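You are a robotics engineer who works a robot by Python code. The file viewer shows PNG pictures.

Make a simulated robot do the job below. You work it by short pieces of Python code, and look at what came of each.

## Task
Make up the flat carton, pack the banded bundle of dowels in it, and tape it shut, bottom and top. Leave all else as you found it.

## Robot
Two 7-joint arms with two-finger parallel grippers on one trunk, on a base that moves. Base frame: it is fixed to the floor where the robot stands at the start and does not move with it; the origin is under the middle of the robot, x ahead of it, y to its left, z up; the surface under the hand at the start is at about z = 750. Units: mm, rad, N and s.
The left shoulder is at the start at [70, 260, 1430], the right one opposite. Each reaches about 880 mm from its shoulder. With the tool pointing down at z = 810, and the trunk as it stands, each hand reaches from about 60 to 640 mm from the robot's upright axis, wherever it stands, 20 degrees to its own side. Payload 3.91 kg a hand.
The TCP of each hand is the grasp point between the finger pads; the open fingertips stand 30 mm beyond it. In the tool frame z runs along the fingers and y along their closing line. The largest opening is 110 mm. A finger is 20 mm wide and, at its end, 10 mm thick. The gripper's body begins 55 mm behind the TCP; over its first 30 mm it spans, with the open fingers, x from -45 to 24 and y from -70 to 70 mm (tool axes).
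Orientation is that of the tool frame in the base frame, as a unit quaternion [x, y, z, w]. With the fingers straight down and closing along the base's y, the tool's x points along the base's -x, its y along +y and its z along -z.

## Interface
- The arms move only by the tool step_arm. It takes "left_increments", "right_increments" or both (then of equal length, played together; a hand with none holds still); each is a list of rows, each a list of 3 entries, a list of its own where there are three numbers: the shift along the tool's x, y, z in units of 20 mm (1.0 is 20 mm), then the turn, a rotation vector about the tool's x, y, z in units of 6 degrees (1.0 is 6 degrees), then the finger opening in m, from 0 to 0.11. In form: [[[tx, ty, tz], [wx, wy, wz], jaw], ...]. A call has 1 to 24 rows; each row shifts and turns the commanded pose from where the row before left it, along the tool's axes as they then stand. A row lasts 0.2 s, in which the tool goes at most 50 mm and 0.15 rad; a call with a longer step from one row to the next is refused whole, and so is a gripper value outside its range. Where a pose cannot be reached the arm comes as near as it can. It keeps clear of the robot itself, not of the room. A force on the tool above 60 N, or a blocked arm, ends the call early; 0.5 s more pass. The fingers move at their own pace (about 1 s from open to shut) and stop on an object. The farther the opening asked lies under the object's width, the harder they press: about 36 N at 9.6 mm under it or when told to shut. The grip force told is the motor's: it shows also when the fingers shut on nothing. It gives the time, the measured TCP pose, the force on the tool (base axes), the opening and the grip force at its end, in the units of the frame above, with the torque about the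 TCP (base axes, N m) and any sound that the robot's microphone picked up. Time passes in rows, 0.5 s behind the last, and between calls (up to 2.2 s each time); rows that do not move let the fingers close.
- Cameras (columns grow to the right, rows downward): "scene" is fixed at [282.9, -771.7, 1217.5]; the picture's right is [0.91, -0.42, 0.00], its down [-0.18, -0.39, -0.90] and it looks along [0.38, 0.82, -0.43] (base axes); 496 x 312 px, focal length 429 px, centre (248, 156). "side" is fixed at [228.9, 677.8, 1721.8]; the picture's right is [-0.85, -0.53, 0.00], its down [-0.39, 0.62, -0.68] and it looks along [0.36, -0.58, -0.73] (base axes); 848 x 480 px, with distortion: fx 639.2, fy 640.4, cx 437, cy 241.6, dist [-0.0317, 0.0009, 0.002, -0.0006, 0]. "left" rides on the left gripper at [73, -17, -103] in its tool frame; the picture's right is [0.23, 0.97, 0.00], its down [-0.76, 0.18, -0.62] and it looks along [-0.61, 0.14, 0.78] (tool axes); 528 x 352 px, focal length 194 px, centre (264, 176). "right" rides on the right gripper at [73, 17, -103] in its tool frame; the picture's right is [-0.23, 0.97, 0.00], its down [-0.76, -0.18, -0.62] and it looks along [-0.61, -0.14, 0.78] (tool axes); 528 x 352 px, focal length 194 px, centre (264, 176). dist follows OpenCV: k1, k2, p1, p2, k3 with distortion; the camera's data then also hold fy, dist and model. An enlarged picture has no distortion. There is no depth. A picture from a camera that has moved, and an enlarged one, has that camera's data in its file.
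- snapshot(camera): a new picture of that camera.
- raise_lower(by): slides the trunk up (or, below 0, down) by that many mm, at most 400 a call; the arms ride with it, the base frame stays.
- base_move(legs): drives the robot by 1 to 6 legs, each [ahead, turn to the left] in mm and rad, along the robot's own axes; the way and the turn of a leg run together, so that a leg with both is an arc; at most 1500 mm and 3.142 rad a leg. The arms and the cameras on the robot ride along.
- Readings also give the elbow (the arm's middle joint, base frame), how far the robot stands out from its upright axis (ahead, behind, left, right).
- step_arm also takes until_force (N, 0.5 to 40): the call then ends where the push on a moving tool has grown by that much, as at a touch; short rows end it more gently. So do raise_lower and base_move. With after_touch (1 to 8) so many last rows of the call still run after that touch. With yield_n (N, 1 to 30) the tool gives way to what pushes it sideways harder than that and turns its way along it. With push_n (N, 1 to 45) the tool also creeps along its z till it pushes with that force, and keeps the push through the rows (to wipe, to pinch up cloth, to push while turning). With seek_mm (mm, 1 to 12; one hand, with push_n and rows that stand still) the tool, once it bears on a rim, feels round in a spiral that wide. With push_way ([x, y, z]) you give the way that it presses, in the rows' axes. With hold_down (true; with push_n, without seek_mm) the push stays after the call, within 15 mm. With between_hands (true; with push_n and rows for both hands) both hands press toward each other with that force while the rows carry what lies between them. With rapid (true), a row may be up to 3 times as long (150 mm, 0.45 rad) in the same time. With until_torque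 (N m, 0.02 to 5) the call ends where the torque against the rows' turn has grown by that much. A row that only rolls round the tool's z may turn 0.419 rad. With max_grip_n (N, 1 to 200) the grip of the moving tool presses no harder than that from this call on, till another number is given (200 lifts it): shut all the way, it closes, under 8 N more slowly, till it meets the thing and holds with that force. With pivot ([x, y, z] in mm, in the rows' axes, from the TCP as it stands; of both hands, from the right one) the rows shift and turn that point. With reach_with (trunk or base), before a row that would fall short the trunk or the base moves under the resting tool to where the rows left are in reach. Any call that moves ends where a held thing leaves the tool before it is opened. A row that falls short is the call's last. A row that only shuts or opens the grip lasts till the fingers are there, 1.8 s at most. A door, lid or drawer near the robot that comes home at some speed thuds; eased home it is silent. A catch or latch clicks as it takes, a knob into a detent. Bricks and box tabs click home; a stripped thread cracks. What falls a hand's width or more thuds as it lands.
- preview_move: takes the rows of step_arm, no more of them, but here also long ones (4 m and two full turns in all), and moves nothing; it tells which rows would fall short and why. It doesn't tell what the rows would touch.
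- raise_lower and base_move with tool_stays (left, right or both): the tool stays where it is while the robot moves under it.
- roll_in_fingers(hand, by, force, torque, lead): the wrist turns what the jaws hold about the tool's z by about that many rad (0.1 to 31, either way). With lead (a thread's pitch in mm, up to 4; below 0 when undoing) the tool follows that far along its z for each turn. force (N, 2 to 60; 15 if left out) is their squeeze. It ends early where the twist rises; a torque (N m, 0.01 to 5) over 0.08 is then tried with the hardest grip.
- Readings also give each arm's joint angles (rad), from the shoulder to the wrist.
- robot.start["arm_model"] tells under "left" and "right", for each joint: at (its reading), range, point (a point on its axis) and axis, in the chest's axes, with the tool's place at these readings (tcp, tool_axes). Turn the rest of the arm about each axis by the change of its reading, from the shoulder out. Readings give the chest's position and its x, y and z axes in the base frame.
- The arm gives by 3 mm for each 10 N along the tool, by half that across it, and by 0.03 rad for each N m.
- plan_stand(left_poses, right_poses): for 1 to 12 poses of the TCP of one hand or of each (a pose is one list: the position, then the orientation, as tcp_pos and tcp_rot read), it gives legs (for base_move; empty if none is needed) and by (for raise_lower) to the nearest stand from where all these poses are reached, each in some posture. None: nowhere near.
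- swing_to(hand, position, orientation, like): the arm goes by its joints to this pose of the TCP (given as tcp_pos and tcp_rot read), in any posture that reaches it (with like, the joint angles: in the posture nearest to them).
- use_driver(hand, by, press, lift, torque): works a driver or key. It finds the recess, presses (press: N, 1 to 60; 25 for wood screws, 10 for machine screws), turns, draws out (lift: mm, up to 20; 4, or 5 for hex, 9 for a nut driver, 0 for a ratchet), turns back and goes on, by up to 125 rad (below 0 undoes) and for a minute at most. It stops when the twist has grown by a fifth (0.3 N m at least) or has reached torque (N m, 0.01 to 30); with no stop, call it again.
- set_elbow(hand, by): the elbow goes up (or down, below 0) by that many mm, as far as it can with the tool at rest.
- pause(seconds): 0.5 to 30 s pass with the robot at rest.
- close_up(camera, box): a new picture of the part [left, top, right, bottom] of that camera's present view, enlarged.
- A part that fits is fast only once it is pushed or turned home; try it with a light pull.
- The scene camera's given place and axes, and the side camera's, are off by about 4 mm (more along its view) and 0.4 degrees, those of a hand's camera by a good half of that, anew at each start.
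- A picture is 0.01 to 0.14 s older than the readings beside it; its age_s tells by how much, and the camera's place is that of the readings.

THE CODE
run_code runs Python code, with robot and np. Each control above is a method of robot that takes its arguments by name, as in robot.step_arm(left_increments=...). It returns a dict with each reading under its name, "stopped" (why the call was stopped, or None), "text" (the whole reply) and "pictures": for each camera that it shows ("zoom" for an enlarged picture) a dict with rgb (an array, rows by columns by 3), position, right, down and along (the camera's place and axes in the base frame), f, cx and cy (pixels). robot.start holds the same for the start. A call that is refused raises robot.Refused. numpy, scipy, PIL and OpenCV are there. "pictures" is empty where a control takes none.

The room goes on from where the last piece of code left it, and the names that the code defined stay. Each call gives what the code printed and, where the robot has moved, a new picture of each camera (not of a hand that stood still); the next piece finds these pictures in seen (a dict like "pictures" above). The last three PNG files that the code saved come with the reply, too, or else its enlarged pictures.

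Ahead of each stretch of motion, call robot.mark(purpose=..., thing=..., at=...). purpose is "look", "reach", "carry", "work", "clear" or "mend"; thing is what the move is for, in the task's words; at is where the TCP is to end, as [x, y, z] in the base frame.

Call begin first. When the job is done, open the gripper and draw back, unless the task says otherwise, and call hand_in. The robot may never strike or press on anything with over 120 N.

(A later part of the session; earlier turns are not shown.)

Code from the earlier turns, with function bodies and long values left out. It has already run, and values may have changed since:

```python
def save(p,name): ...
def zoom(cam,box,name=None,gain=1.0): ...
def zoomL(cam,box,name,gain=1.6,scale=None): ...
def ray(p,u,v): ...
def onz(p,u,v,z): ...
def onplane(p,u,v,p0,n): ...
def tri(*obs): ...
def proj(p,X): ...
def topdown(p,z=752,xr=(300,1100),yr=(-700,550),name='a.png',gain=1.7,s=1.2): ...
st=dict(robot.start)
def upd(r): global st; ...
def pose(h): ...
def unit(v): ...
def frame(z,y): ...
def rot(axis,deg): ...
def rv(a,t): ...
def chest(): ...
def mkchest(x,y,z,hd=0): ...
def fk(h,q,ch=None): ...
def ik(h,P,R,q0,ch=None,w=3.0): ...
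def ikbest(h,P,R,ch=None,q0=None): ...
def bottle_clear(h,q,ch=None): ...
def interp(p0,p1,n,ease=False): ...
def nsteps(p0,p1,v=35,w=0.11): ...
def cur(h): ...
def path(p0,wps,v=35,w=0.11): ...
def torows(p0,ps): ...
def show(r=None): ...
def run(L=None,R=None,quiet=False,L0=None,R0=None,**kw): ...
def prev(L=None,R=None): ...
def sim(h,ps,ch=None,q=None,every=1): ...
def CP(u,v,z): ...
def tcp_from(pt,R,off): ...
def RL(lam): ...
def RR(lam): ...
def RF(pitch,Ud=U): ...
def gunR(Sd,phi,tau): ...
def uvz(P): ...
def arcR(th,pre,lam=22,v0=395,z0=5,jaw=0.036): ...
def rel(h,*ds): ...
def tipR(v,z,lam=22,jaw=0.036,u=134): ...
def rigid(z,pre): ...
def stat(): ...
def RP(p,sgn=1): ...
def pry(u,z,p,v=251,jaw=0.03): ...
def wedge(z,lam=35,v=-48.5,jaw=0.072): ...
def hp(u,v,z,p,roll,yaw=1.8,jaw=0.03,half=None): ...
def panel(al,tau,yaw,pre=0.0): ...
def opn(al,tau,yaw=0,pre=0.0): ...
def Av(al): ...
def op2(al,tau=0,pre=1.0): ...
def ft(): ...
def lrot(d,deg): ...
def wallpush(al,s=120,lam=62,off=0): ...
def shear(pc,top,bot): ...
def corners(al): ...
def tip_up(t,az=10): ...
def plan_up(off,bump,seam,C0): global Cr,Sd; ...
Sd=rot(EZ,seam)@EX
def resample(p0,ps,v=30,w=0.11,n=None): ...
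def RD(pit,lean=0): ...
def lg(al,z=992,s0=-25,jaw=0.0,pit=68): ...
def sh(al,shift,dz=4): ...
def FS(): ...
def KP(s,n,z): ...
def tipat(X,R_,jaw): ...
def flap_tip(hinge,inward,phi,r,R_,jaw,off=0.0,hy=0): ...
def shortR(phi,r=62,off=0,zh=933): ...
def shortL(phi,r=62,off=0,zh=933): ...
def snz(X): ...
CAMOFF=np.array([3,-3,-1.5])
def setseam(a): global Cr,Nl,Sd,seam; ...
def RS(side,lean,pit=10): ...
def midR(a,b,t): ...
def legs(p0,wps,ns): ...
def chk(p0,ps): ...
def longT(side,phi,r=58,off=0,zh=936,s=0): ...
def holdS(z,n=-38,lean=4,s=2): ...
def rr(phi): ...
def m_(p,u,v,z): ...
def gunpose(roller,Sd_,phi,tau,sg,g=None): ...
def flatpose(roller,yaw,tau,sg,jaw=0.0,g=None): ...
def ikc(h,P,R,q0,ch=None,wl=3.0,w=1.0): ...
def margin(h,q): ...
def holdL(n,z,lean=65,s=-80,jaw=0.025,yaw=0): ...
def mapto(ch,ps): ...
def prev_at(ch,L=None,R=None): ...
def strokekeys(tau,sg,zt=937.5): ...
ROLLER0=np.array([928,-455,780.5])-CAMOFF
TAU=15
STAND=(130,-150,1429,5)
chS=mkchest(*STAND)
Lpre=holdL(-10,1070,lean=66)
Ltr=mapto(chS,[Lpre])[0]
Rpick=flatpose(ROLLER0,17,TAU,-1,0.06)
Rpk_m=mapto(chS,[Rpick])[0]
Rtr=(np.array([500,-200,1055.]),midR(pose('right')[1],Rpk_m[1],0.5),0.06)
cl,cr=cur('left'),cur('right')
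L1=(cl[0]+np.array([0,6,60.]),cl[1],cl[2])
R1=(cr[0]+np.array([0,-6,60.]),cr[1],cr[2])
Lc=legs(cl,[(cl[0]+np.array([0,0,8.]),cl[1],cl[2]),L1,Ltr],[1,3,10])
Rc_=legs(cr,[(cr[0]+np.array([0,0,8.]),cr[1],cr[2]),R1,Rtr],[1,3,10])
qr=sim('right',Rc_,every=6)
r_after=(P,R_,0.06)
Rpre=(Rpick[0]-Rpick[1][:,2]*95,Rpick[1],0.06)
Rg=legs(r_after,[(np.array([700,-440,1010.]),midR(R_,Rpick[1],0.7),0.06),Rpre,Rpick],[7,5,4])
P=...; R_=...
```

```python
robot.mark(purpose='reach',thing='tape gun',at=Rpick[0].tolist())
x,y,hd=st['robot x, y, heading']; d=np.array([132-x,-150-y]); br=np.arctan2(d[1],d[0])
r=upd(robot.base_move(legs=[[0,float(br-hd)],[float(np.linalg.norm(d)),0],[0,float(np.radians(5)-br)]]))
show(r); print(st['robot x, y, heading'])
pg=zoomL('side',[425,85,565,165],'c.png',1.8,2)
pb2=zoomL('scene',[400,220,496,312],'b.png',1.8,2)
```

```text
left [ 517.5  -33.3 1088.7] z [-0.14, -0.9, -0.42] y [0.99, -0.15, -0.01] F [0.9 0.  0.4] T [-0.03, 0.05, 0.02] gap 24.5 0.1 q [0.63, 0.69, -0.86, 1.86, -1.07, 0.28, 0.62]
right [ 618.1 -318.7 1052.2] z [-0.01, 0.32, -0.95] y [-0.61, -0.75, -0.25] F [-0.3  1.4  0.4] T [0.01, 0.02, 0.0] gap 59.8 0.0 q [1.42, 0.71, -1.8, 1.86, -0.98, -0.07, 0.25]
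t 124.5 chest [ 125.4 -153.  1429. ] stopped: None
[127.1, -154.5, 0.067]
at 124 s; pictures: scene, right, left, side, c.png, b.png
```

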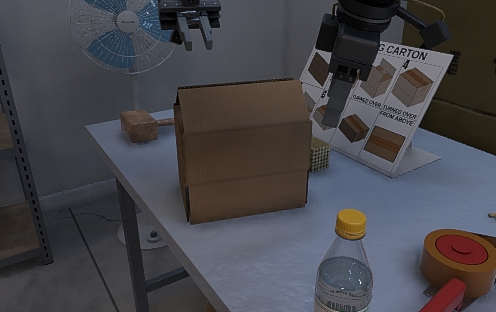

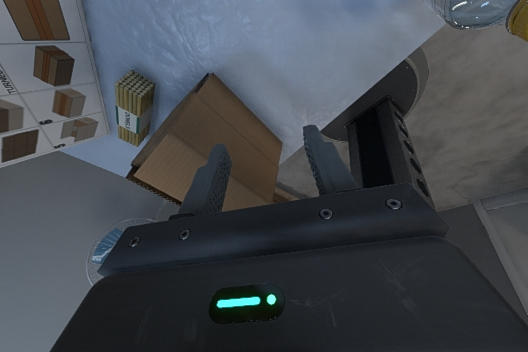

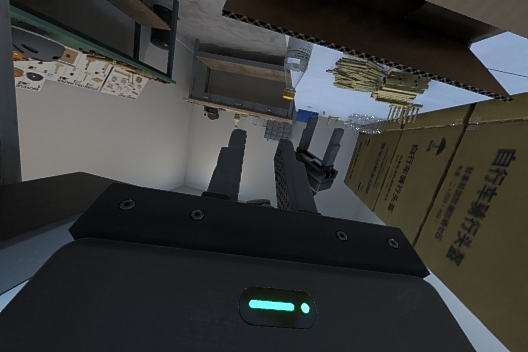

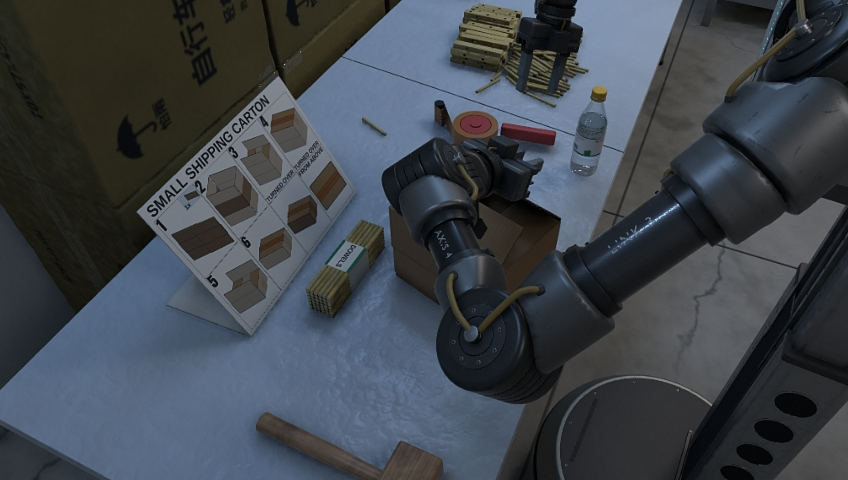

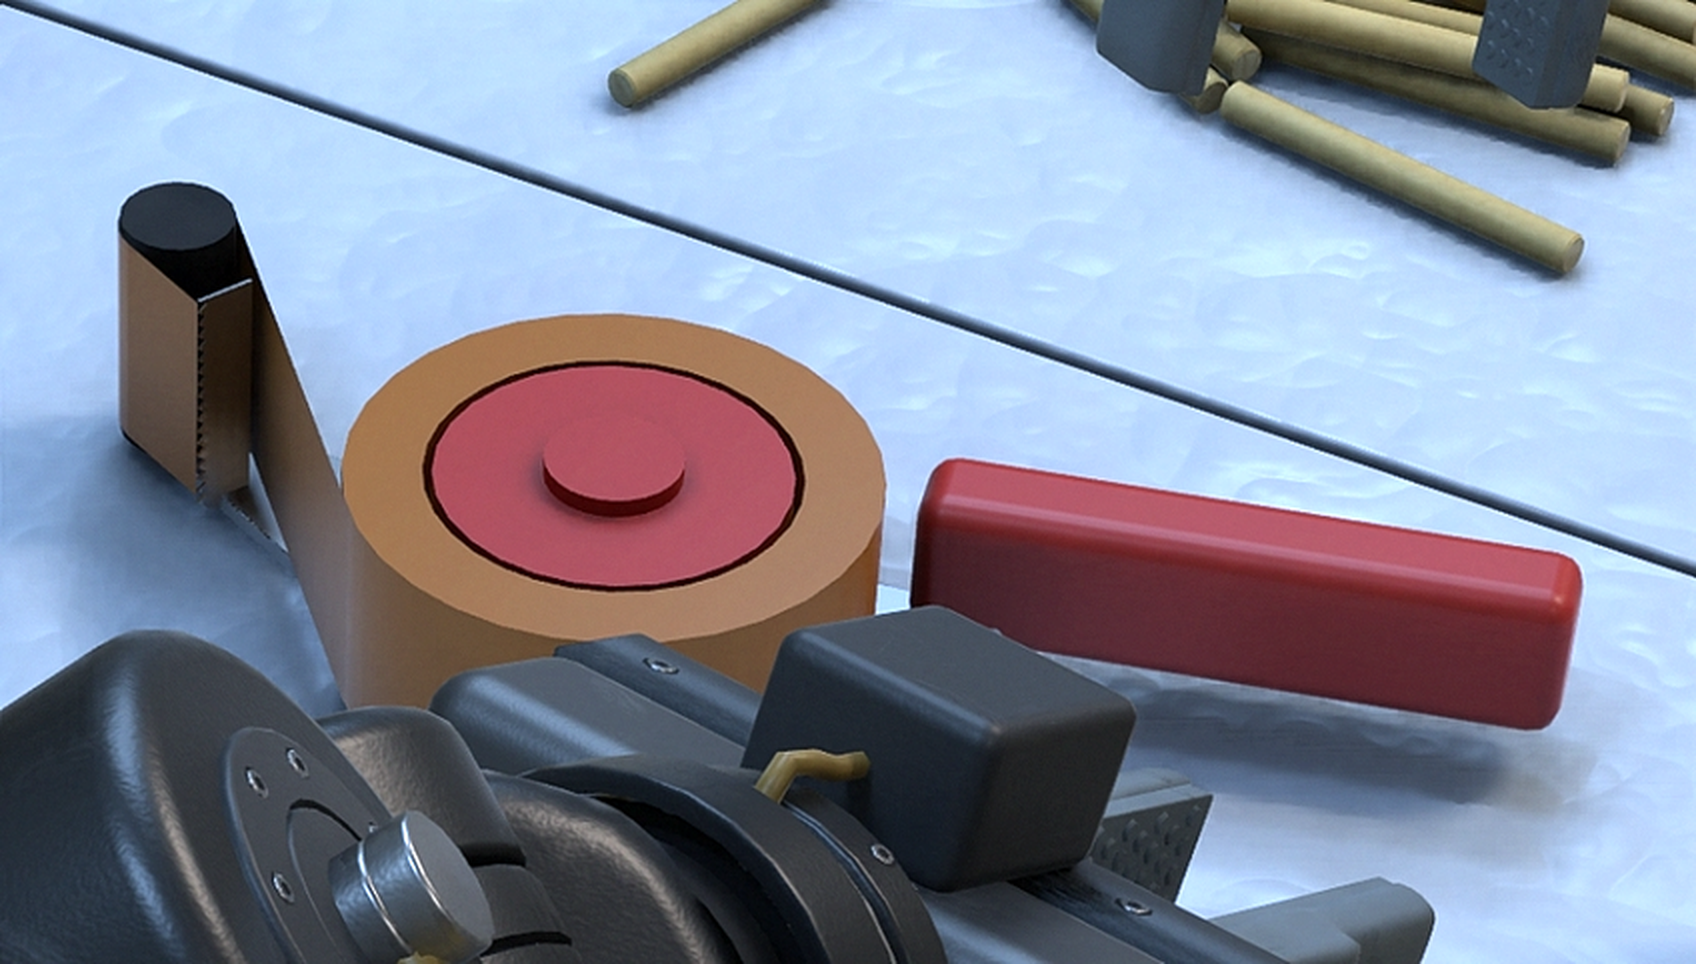

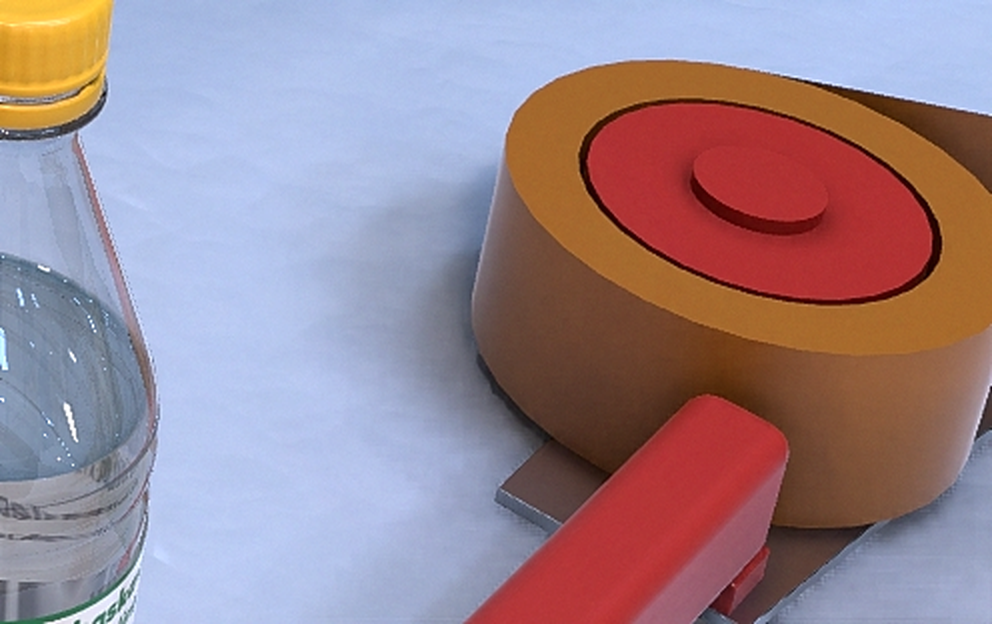

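```python
GA=-188.
Rpick=flatpose(ROLLER0,17,TAU,-1,0.055)
cr=cur('right')
Rpre=(Rpick[0]-Rpick[1][:,2]*85,Rpick[1],0.055)
Rg=resample(cr,legs(cr,[(np.array([695,-420,1010.]),midR(cr[1],Rpick[1],0.6),0.055),(np.array([708,-470,945.]),midR(cr[1],Rpick[1],0.9),0.055),Rpre],[7,4,4]),v=28,w=0.11)
chk(cr,Rg); sim('right',Rg+[Rpick],every=4)
pv=robot.preview_move(right_increments=torows(cr,Rg+[Rpick]))['text']; print(pv)
if 'every row' in pv:
    r=run(R=Rg)
    pr=zoomL('right',[0,0,528,352],'a.png',1.5,3)
    pg=zoomL('side',[425,65,565,165],'c.png',1.8,2)
    pb2=zoomL('scene',[380,180,496,312],'b.png',1.8,2)
```

```text
max step 26 mm 0.101 rad
r 0 [ 630.4 -335.  1045.4] err 0.0 [1.43, 0.71, -1.83, 1.81, -0.98, -0.07, 0.12] elb [ 530.  -609.9 1377.2] bottle 126
r 4 [ 679.8 -400.  1018.3] err 0.0 [1.46, 0.72, -1.95, 1.63, -0.93, -0.08, -0.42] elb [ 528.8 -613.1 1382.7] bottle 123
r 8 [ 706.2 -463.1  954. ] err 0.0 [1.38, 0.73, -2.08, 1.46, -0.71, -0.16, -0.94] elb [ 520.6 -618.1 1357.1] bottle 98
r 12 [ 735.  -473.5  798. ] err 0.1 [1.04, 0.43, -2.17, 0.76, -0.4, 0.07, -1.21] elb [ 517.4 -523.2 1233.9] bottle 73
every row is in reach
left [ 517.6  -32.9 1088.7] z [-0.14, -0.9, -0.42] y [0.99, -0.15, -0.01] F [0.  0.8 1. ] T [-0.02, -0.01, 0.0] gap 24.5 0.1 q [0.63, 0.69, -0.86, 1.87, -1.07, 0.28, 0.62]
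right [ 713.6 -477.6  881.1] z [0.24, 0.08, -0.97] y [0.3, -0.96, -0.01] F [0.6 0.  0.1] T [0.02, 0.03, 0.0] gap 54.9 0.1 q [1.22, 0.66, -2.11, 1.25, -0.53, -0.15, -1.18]
t 127.9 chest [ 127.2 -152.  1428.3] stopped: None
  > right joints allow a turn about the tool's z of: [6.283, -2.094]
at 128 s; pictures: scene, right, side, a.png, c.png, b.png
```

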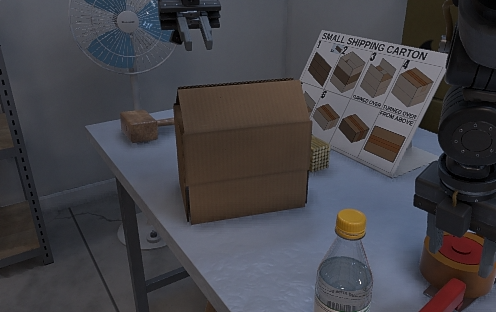

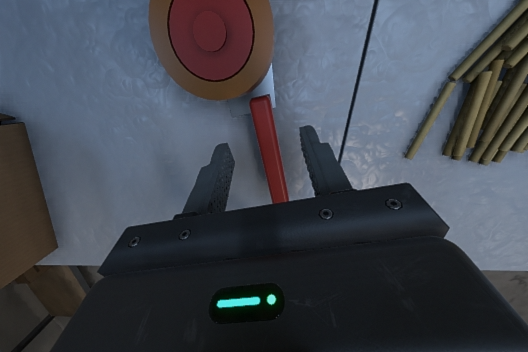

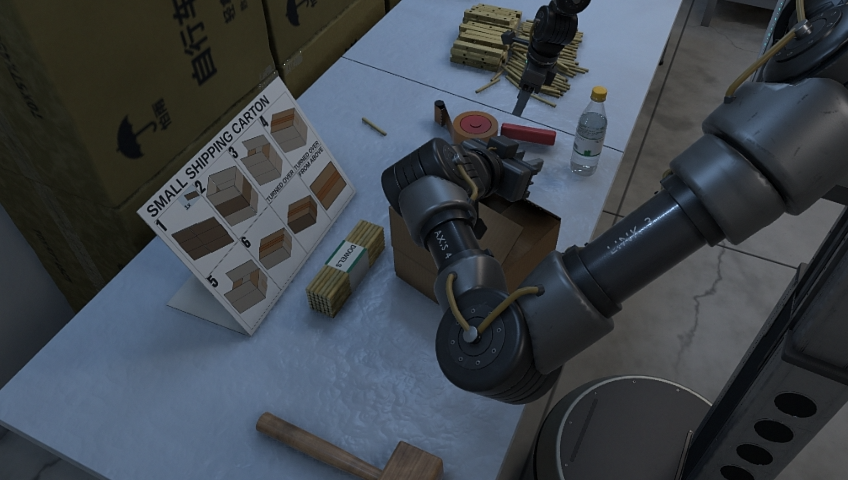

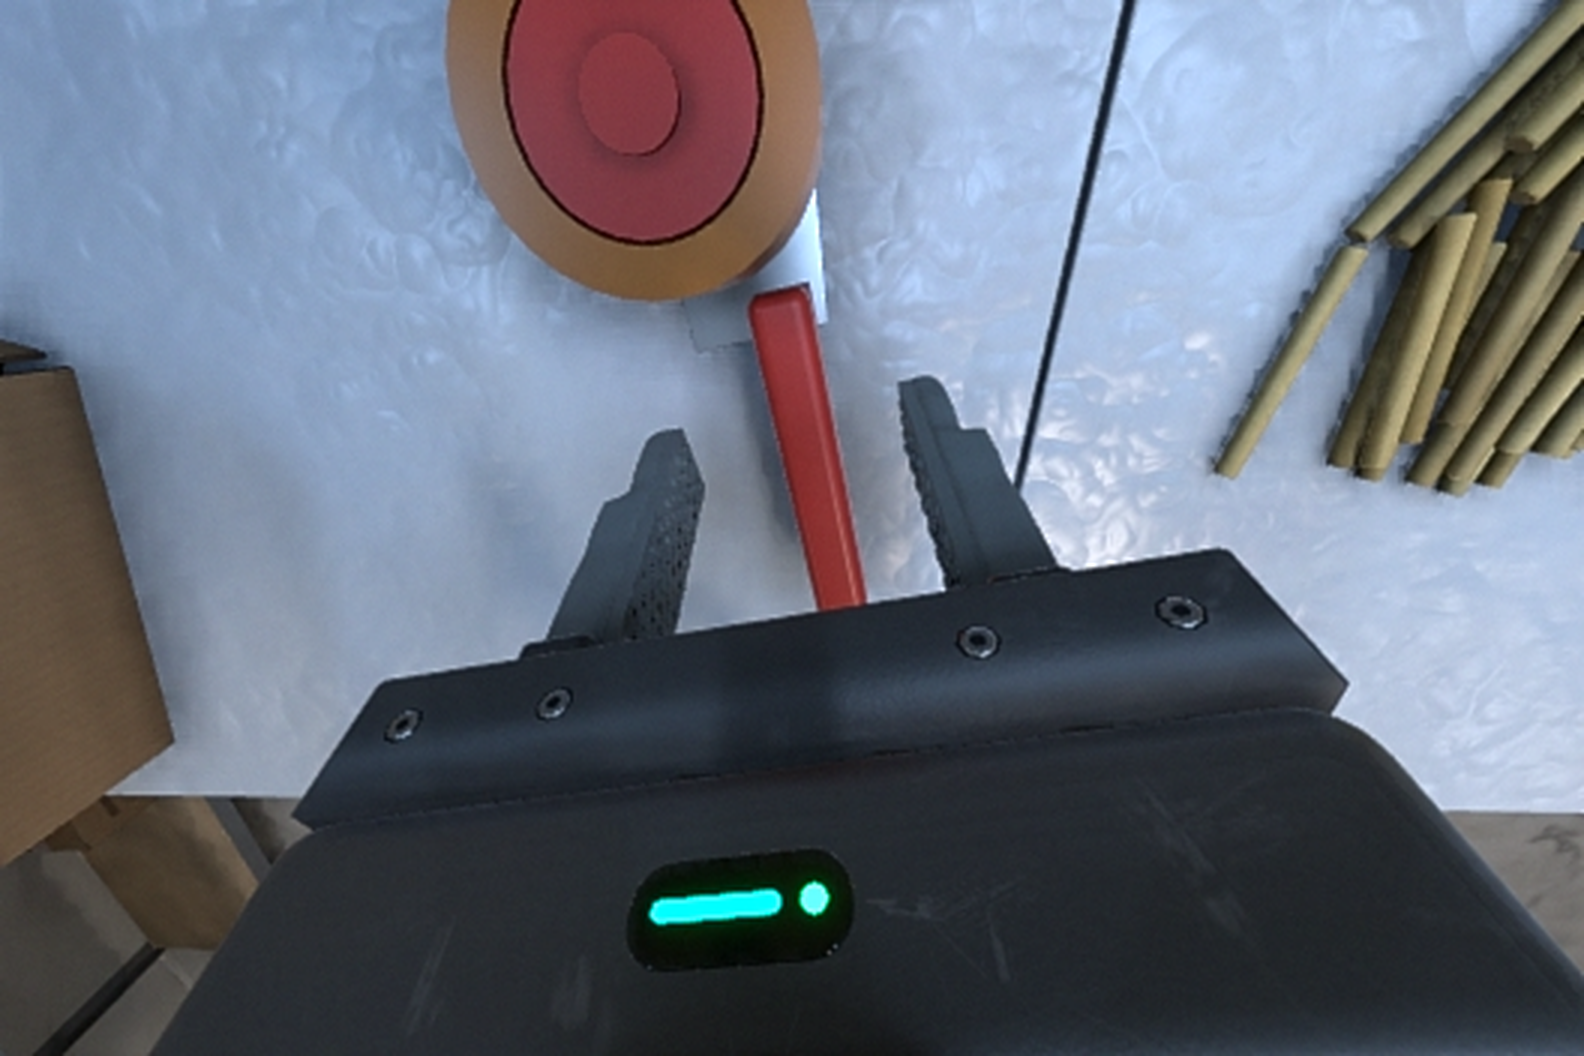

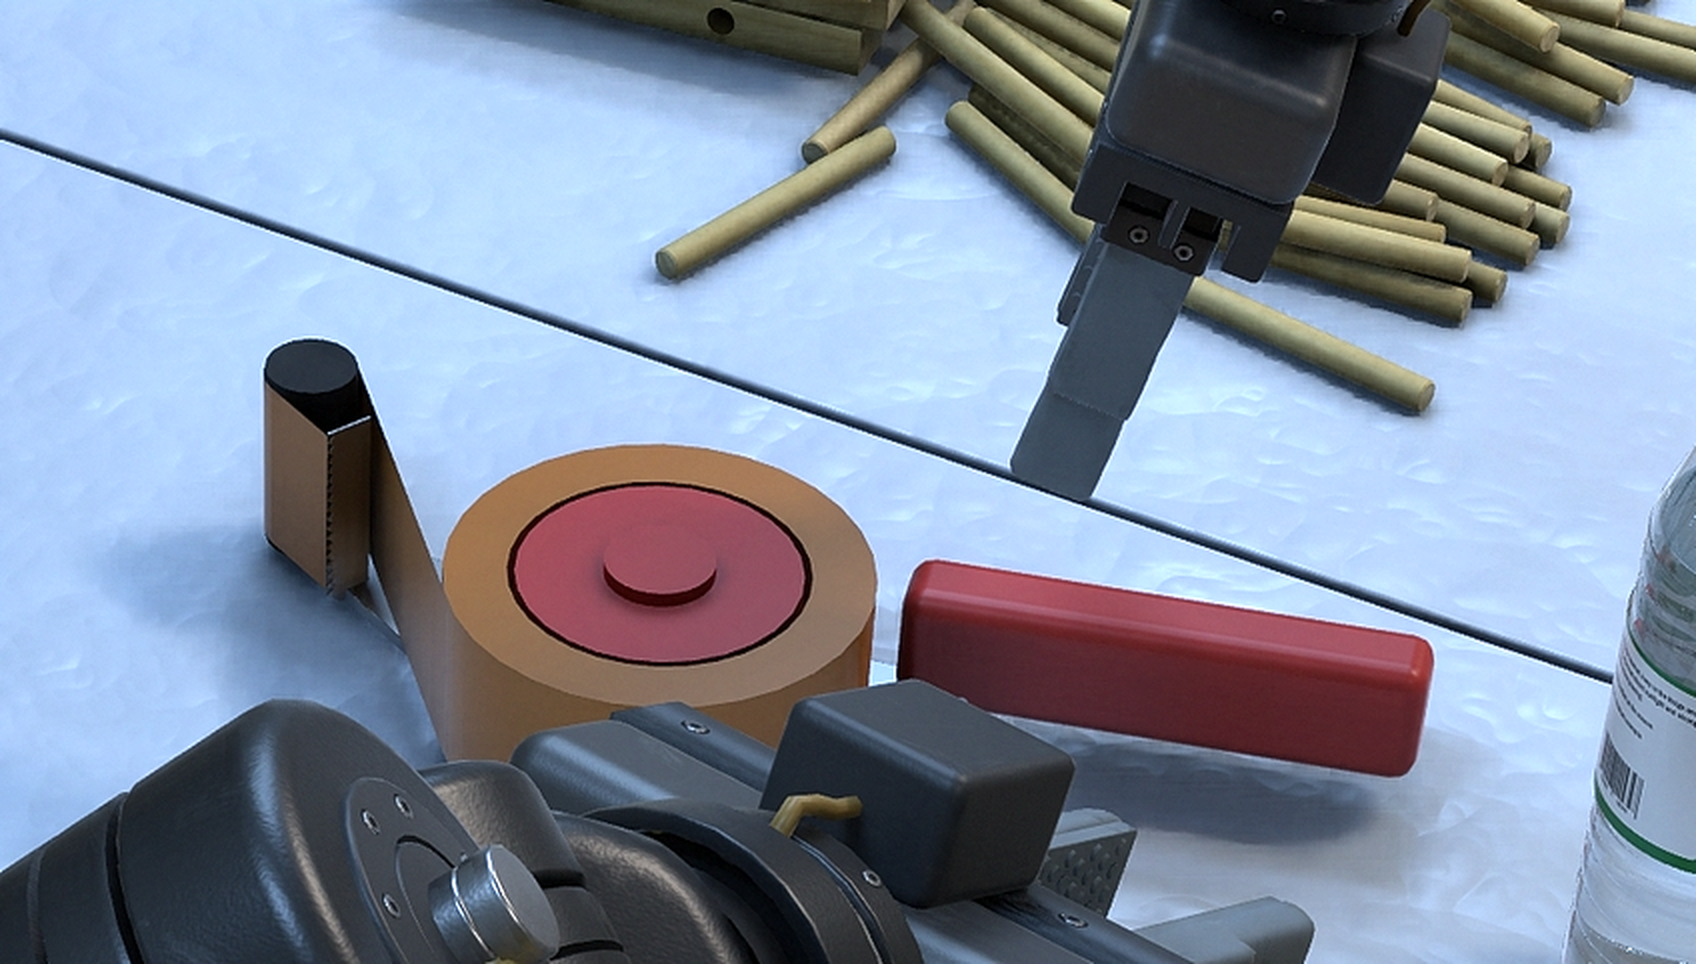

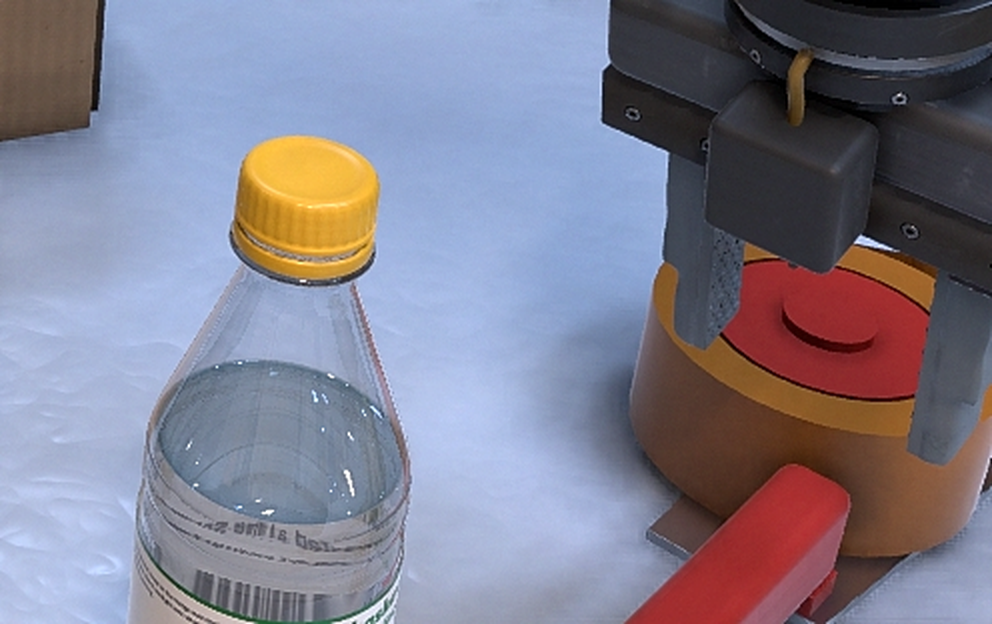

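```python
P,R_=pose('right')
def tool(X,h='right'):
    P,R_=pose(h); return R_.T@(np.array(X)-P)
print('tips',[tool(onplane(pr,u,v,P+R_[:,2]*29,R_[:,2])) for u,v in [(684,430),(898,382)]])
print('screws',[tool(onplane(pr,u,v,P+R_[:,0]*24,R_[:,0])) for u,v in [(403,724),(554,703),(978,641),(1181,612)]])
hub=tri((pr,629,93),(pg,660,558),(pb2,830,308)); print('hub3',hub,'hub fixed',tri((pg,660,558),(pb2,830,308)),'hand+side',tri((pr,629,93),(pg,660,558)),'hand+scene',tri((pr,629,93),(pb2,830,308)))
print('plate corner',tri((pr,695,352),(pb2,645,531)),onz(pr,695,352,753),onz(pr,828,323,753),onz(pr,815,190,753))
zt=795
A=(onz(pr,750,315,zt)+onz(pr,811,305,zt))/2; B=(onz(pr,819,610,zt)+onz(pr,863,603,zt))/2
print('handle',A,B,np.degrees(np.arctan2(*(A-B)[1::-1])),'w',np.linalg.norm(onz(pr,750,315,zt)-onz(pr,811,305,zt)),np.linalg.norm(onz(pr,819,610,zt)-onz(pr,863,603,zt)),'front',onz(pr,778,291,zt))
A=onz(pr,750,315,zt);B=onz(pr,819,610,zt); print('left edge',A,B,np.degrees(np.arctan2(*(A-B)[1::-1])))
A=onz(pg,935,561,796);B=onz(pg,1410,634,796); print('side edge',A,B,np.degrees(np.arctan2(*(A-B)[1::-1])))
A=onz(pg,1000,714,766);B=onz(pg,1390,775,766); print('side low edge',A,B,np.degrees(np.arctan2(*(A-B)[1::-1])))
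print('roll centre',onz(pg,660,573,805),'roller top',onz(pg,311,367,806),'blade',onz(pg,329,433,806),onz(pg,370,416,806))
print('fingertip by fixed cams',tri((pg,1050,487),(pb2,688,341)), P+R_@np.array([0,-35,30]))
```

```text
tips [array([  8. , -22.9,  29. ]), array([ 8.6, 31.4, 29. ])]
screws [array([ 24. , -38. , -62.9]), array([ 24. , -18.6, -63.2]), array([ 24. ,  28. , -63.4]), array([ 24. ,  47. , -63.6])]
hub3 (array([ 803.2, -423.7,  811.8]), [3.7, 3.4, 1.0]) hub fixed (array([ 805.4, -422.1,  811.9]), [1.2, 1.2]) hand+side (array([ 803.6, -424.5,  810.8]), [3.5, 3.5]) hand+scene (array([ 798.8, -426.6,  815.7]), [0.7, 0.7])
plate corner (array([ 726.5, -432.7,  756.5]), [0.3, 0.3]) [ 725.9 -431.7  753. ] [ 741.6 -485.   753. ] [ 787.1 -475.6  753. ]
handle [ 747.7 -468.9  795. ] [ 637.3 -501.2  795. ] 16.28915725435224 w 20.384537149699586 18.088371038267262 front [ 753.5 -467.8  795. ]
left edge [ 745.4 -459.   795. ] [ 634.6 -492.6  795. ] 16.85108431952285
side edge [ 757.5 -478.1  796. ] [ 643.3 -513.7  796. ] 17.332705801224826
side low edge [ 730.7 -467.3  766. ] [ 636.6 -496.9  766. ] 17.454950777834217
roll centre [ 808.  -426.3  805. ] roller top [ 927.3 -454.3  806. ] blade [ 908.2 -432.   806. ] [ 903.2 -443.9  806. ]
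fingertip by fixed cams (array([ 712.2, -447.2,  849.6]), [4.6, 4.6]) [ 710.6 -441.7  852.3]
at 128 s; pictures: none, as the robot has not moved
```

```python
ROLLER0=np.array([922.4,-448.6,781.])
Rpick=flatpose(ROLLER0,17.1,TAU,-1,0.055)
cr=cur('right')
ps=interp(cr,Rpick,6,True)+[Rpick]
r=run(R=ps)
print(Rpick[0])
if not r['stopped'] and np.linalg.norm(st['right_force'])<4:
    r=run(R=[(Rpick[0],Rpick[1],0.0)],R0=Rpick)
    gun_grip=cur('right')
    pr0=zoomL('right',[0,0,528,352],'a.png',1.5,2)
    pg=zoomL('side',[425,65,565,165],'c.png',1.8,2)
    pb2=zoomL('scene',[380,180,496,312],'b.png',1.8,2)
```

```text
left [ 517.5  -32.8 1088.7] z [-0.14, -0.9, -0.42] y [0.99, -0.15, -0.01] F [-0.9 -0.4  0. ] T [-0.02, 0.02, -0.01] gap 24.5 0.1 q [0.63, 0.69, -0.86, 1.87, -1.07, 0.28, 0.62]
right [ 733.3 -471.2  796.7] z [0.25, 0.07, -0.97] y [0.29, -0.96, 0.0] F [0.8 1.  1.1] T [0.01, -0.01, 0.0] gap 54.9 0.1 q [1.02, 0.44, -2.12, 0.77, -0.42, 0.04, -1.25]
t 129.6 chest [ 127.1 -152.  1428.3] stopped: None
  > right joints allow a turn about the tool's z of: [6.283, -2.094]
[ 732.4 -470.4  797. ]
left [ 517.1  -31.6 1089.3] z [-0.14, -0.9, -0.42] y [0.99, -0.15, -0.01] F [ 0.2 -0.3  0. ] T [0.0, 0.03, 0.0] gap 24.5 0.0 q [0.63, 0.69, -0.86, 1.87, -1.07, 0.28, 0.62]
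right [ 733.6 -471.   797. ] z [0.25, 0.07, -0.97] y [0.3, -0.95, 0.0] F [-0.6  0.1  0.7] T [0.09, 0.02, 0.13] gap 21.9 35.8 q [1.02, 0.44, -2.12, 0.77, -0.42, 0.05, -1.25]
t 130.8 chest [ 127.2 -151.8 1428.3] stopped: None
  > left_mean force: [-0.16, 0.04, -0.08]
  > right_mean force: [-0.49, 0.59, 0.15]
  > right joints allow a turn about the tool's z of: [6.283, -2.094]
at 131 s; pictures: scene, right, side, a.png, c.png, b.png
```

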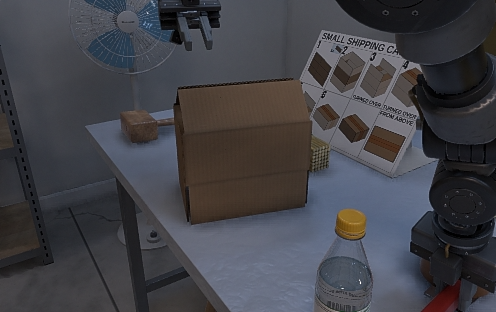

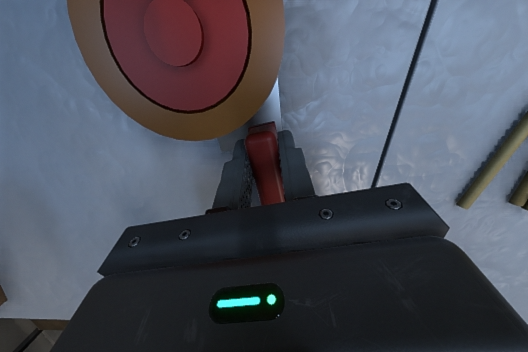

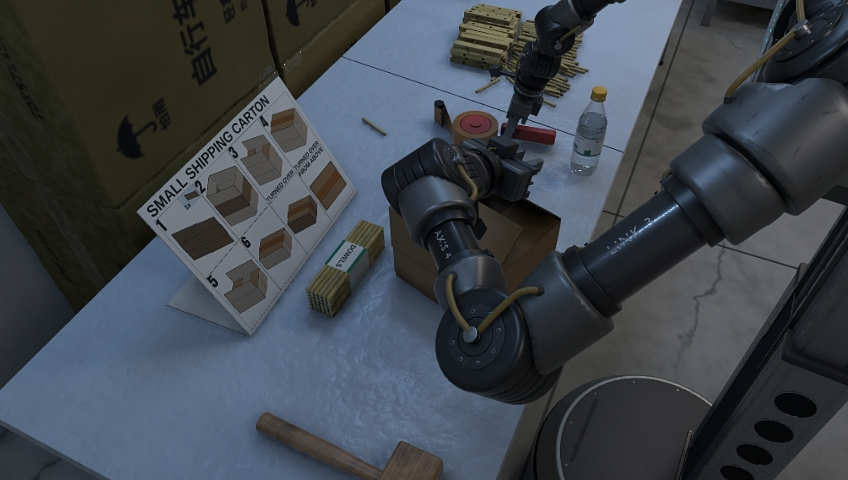

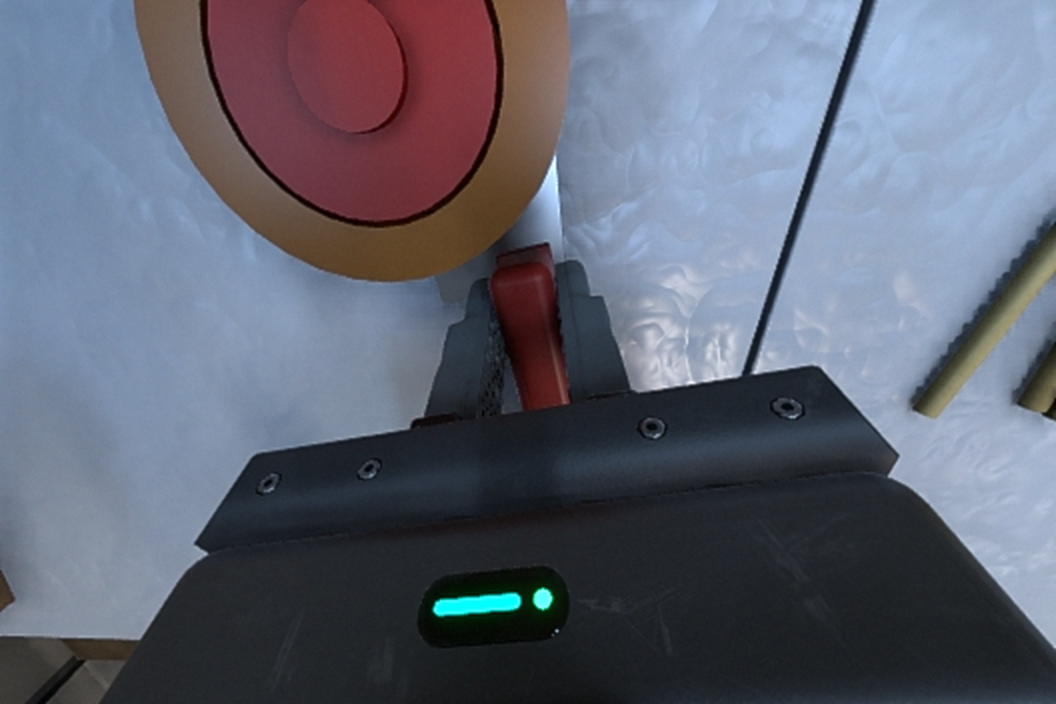

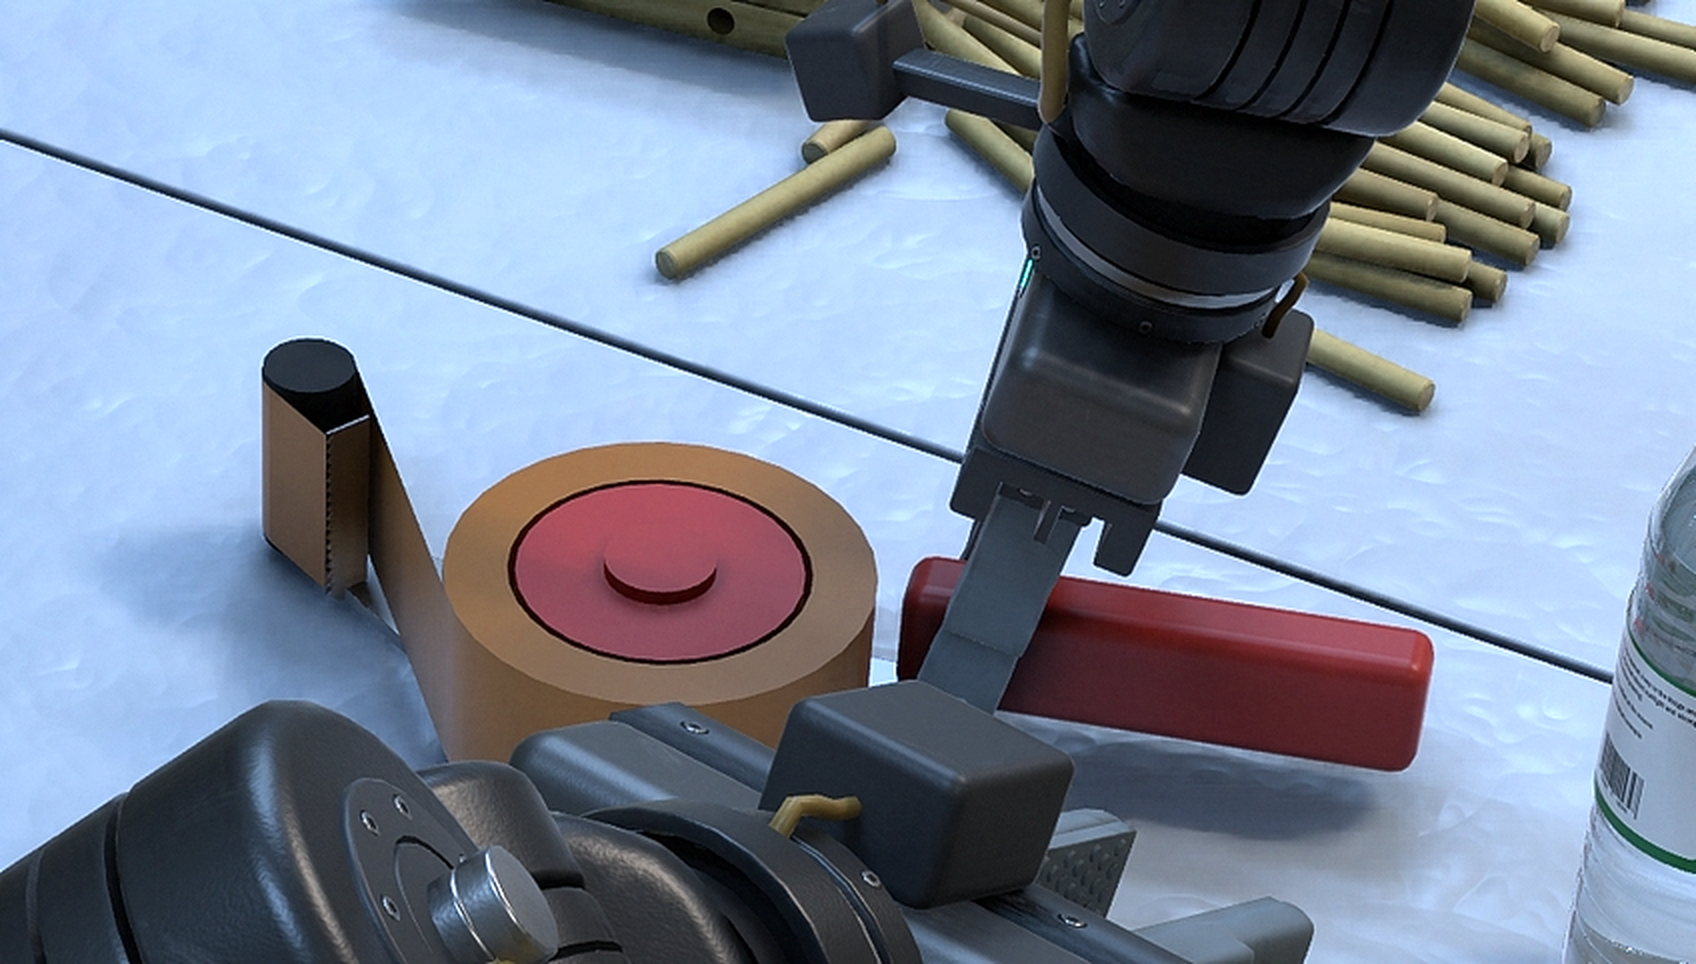

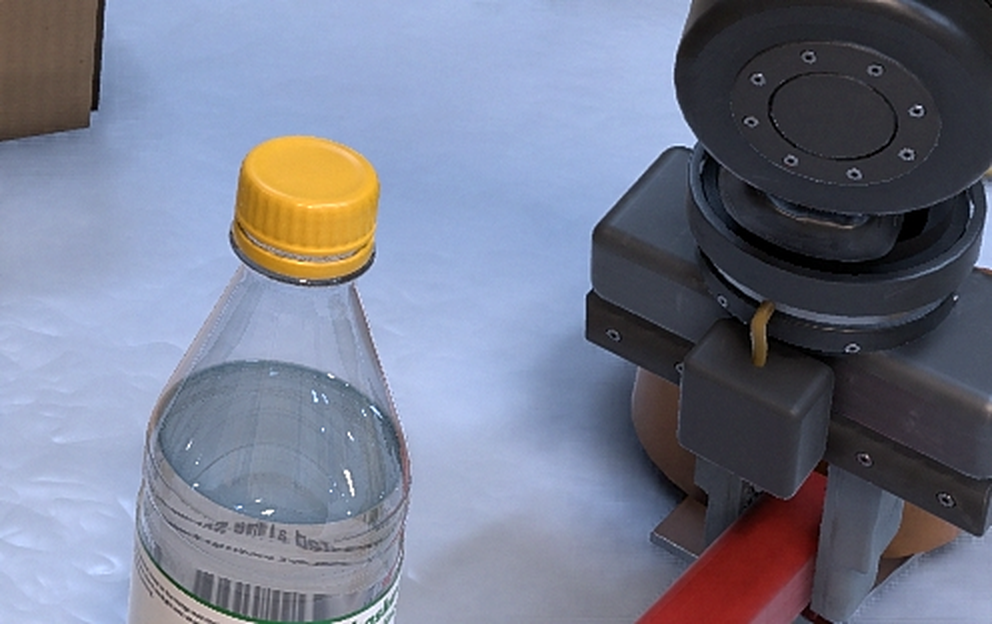

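```python
robot.mark(purpose='carry',thing='tape gun',at=gunpose(KP(160,0,886),Sd,100,TAU,-1)[0].tolist())
r=run(R=rel('right',[0,0,4],[0,0,12],[0,0,26],[0,0,45]))
pr1=zoomL('right',[0,0,528,352],'a.png',1.5,2)
pg=zoomL('side',[425,55,565,155],'c.png',1.8,2)
```

```text
left [ 518.3  -31.1 1089.3] z [-0.14, -0.9, -0.42] y [0.99, -0.15, -0.0] F [0.4 1.  0.3] T [0.0, 0.0, 0.01] gap 24.5 0.1 q [0.63, 0.69, -0.86, 1.87, -1.07, 0.28, 0.62]
right [ 732.6 -472.8  840.5] z [0.25, 0.07, -0.97] y [0.29, -0.96, 0.0] F [ 0.6  0.1 -4.8] T [-0.17, 0.23, 0.0] gap 21.9 35.9 q [1.13, 0.55, -2.1, 1.01, -0.49, -0.06, -1.22]
t 132.3 chest [ 128.2 -152.7 1429.3] stopped: None
  > right joints allow a turn about the tool's z of: [6.283, -2.094]
at 132 s; pictures: scene, right, side, a.png, c.png
```

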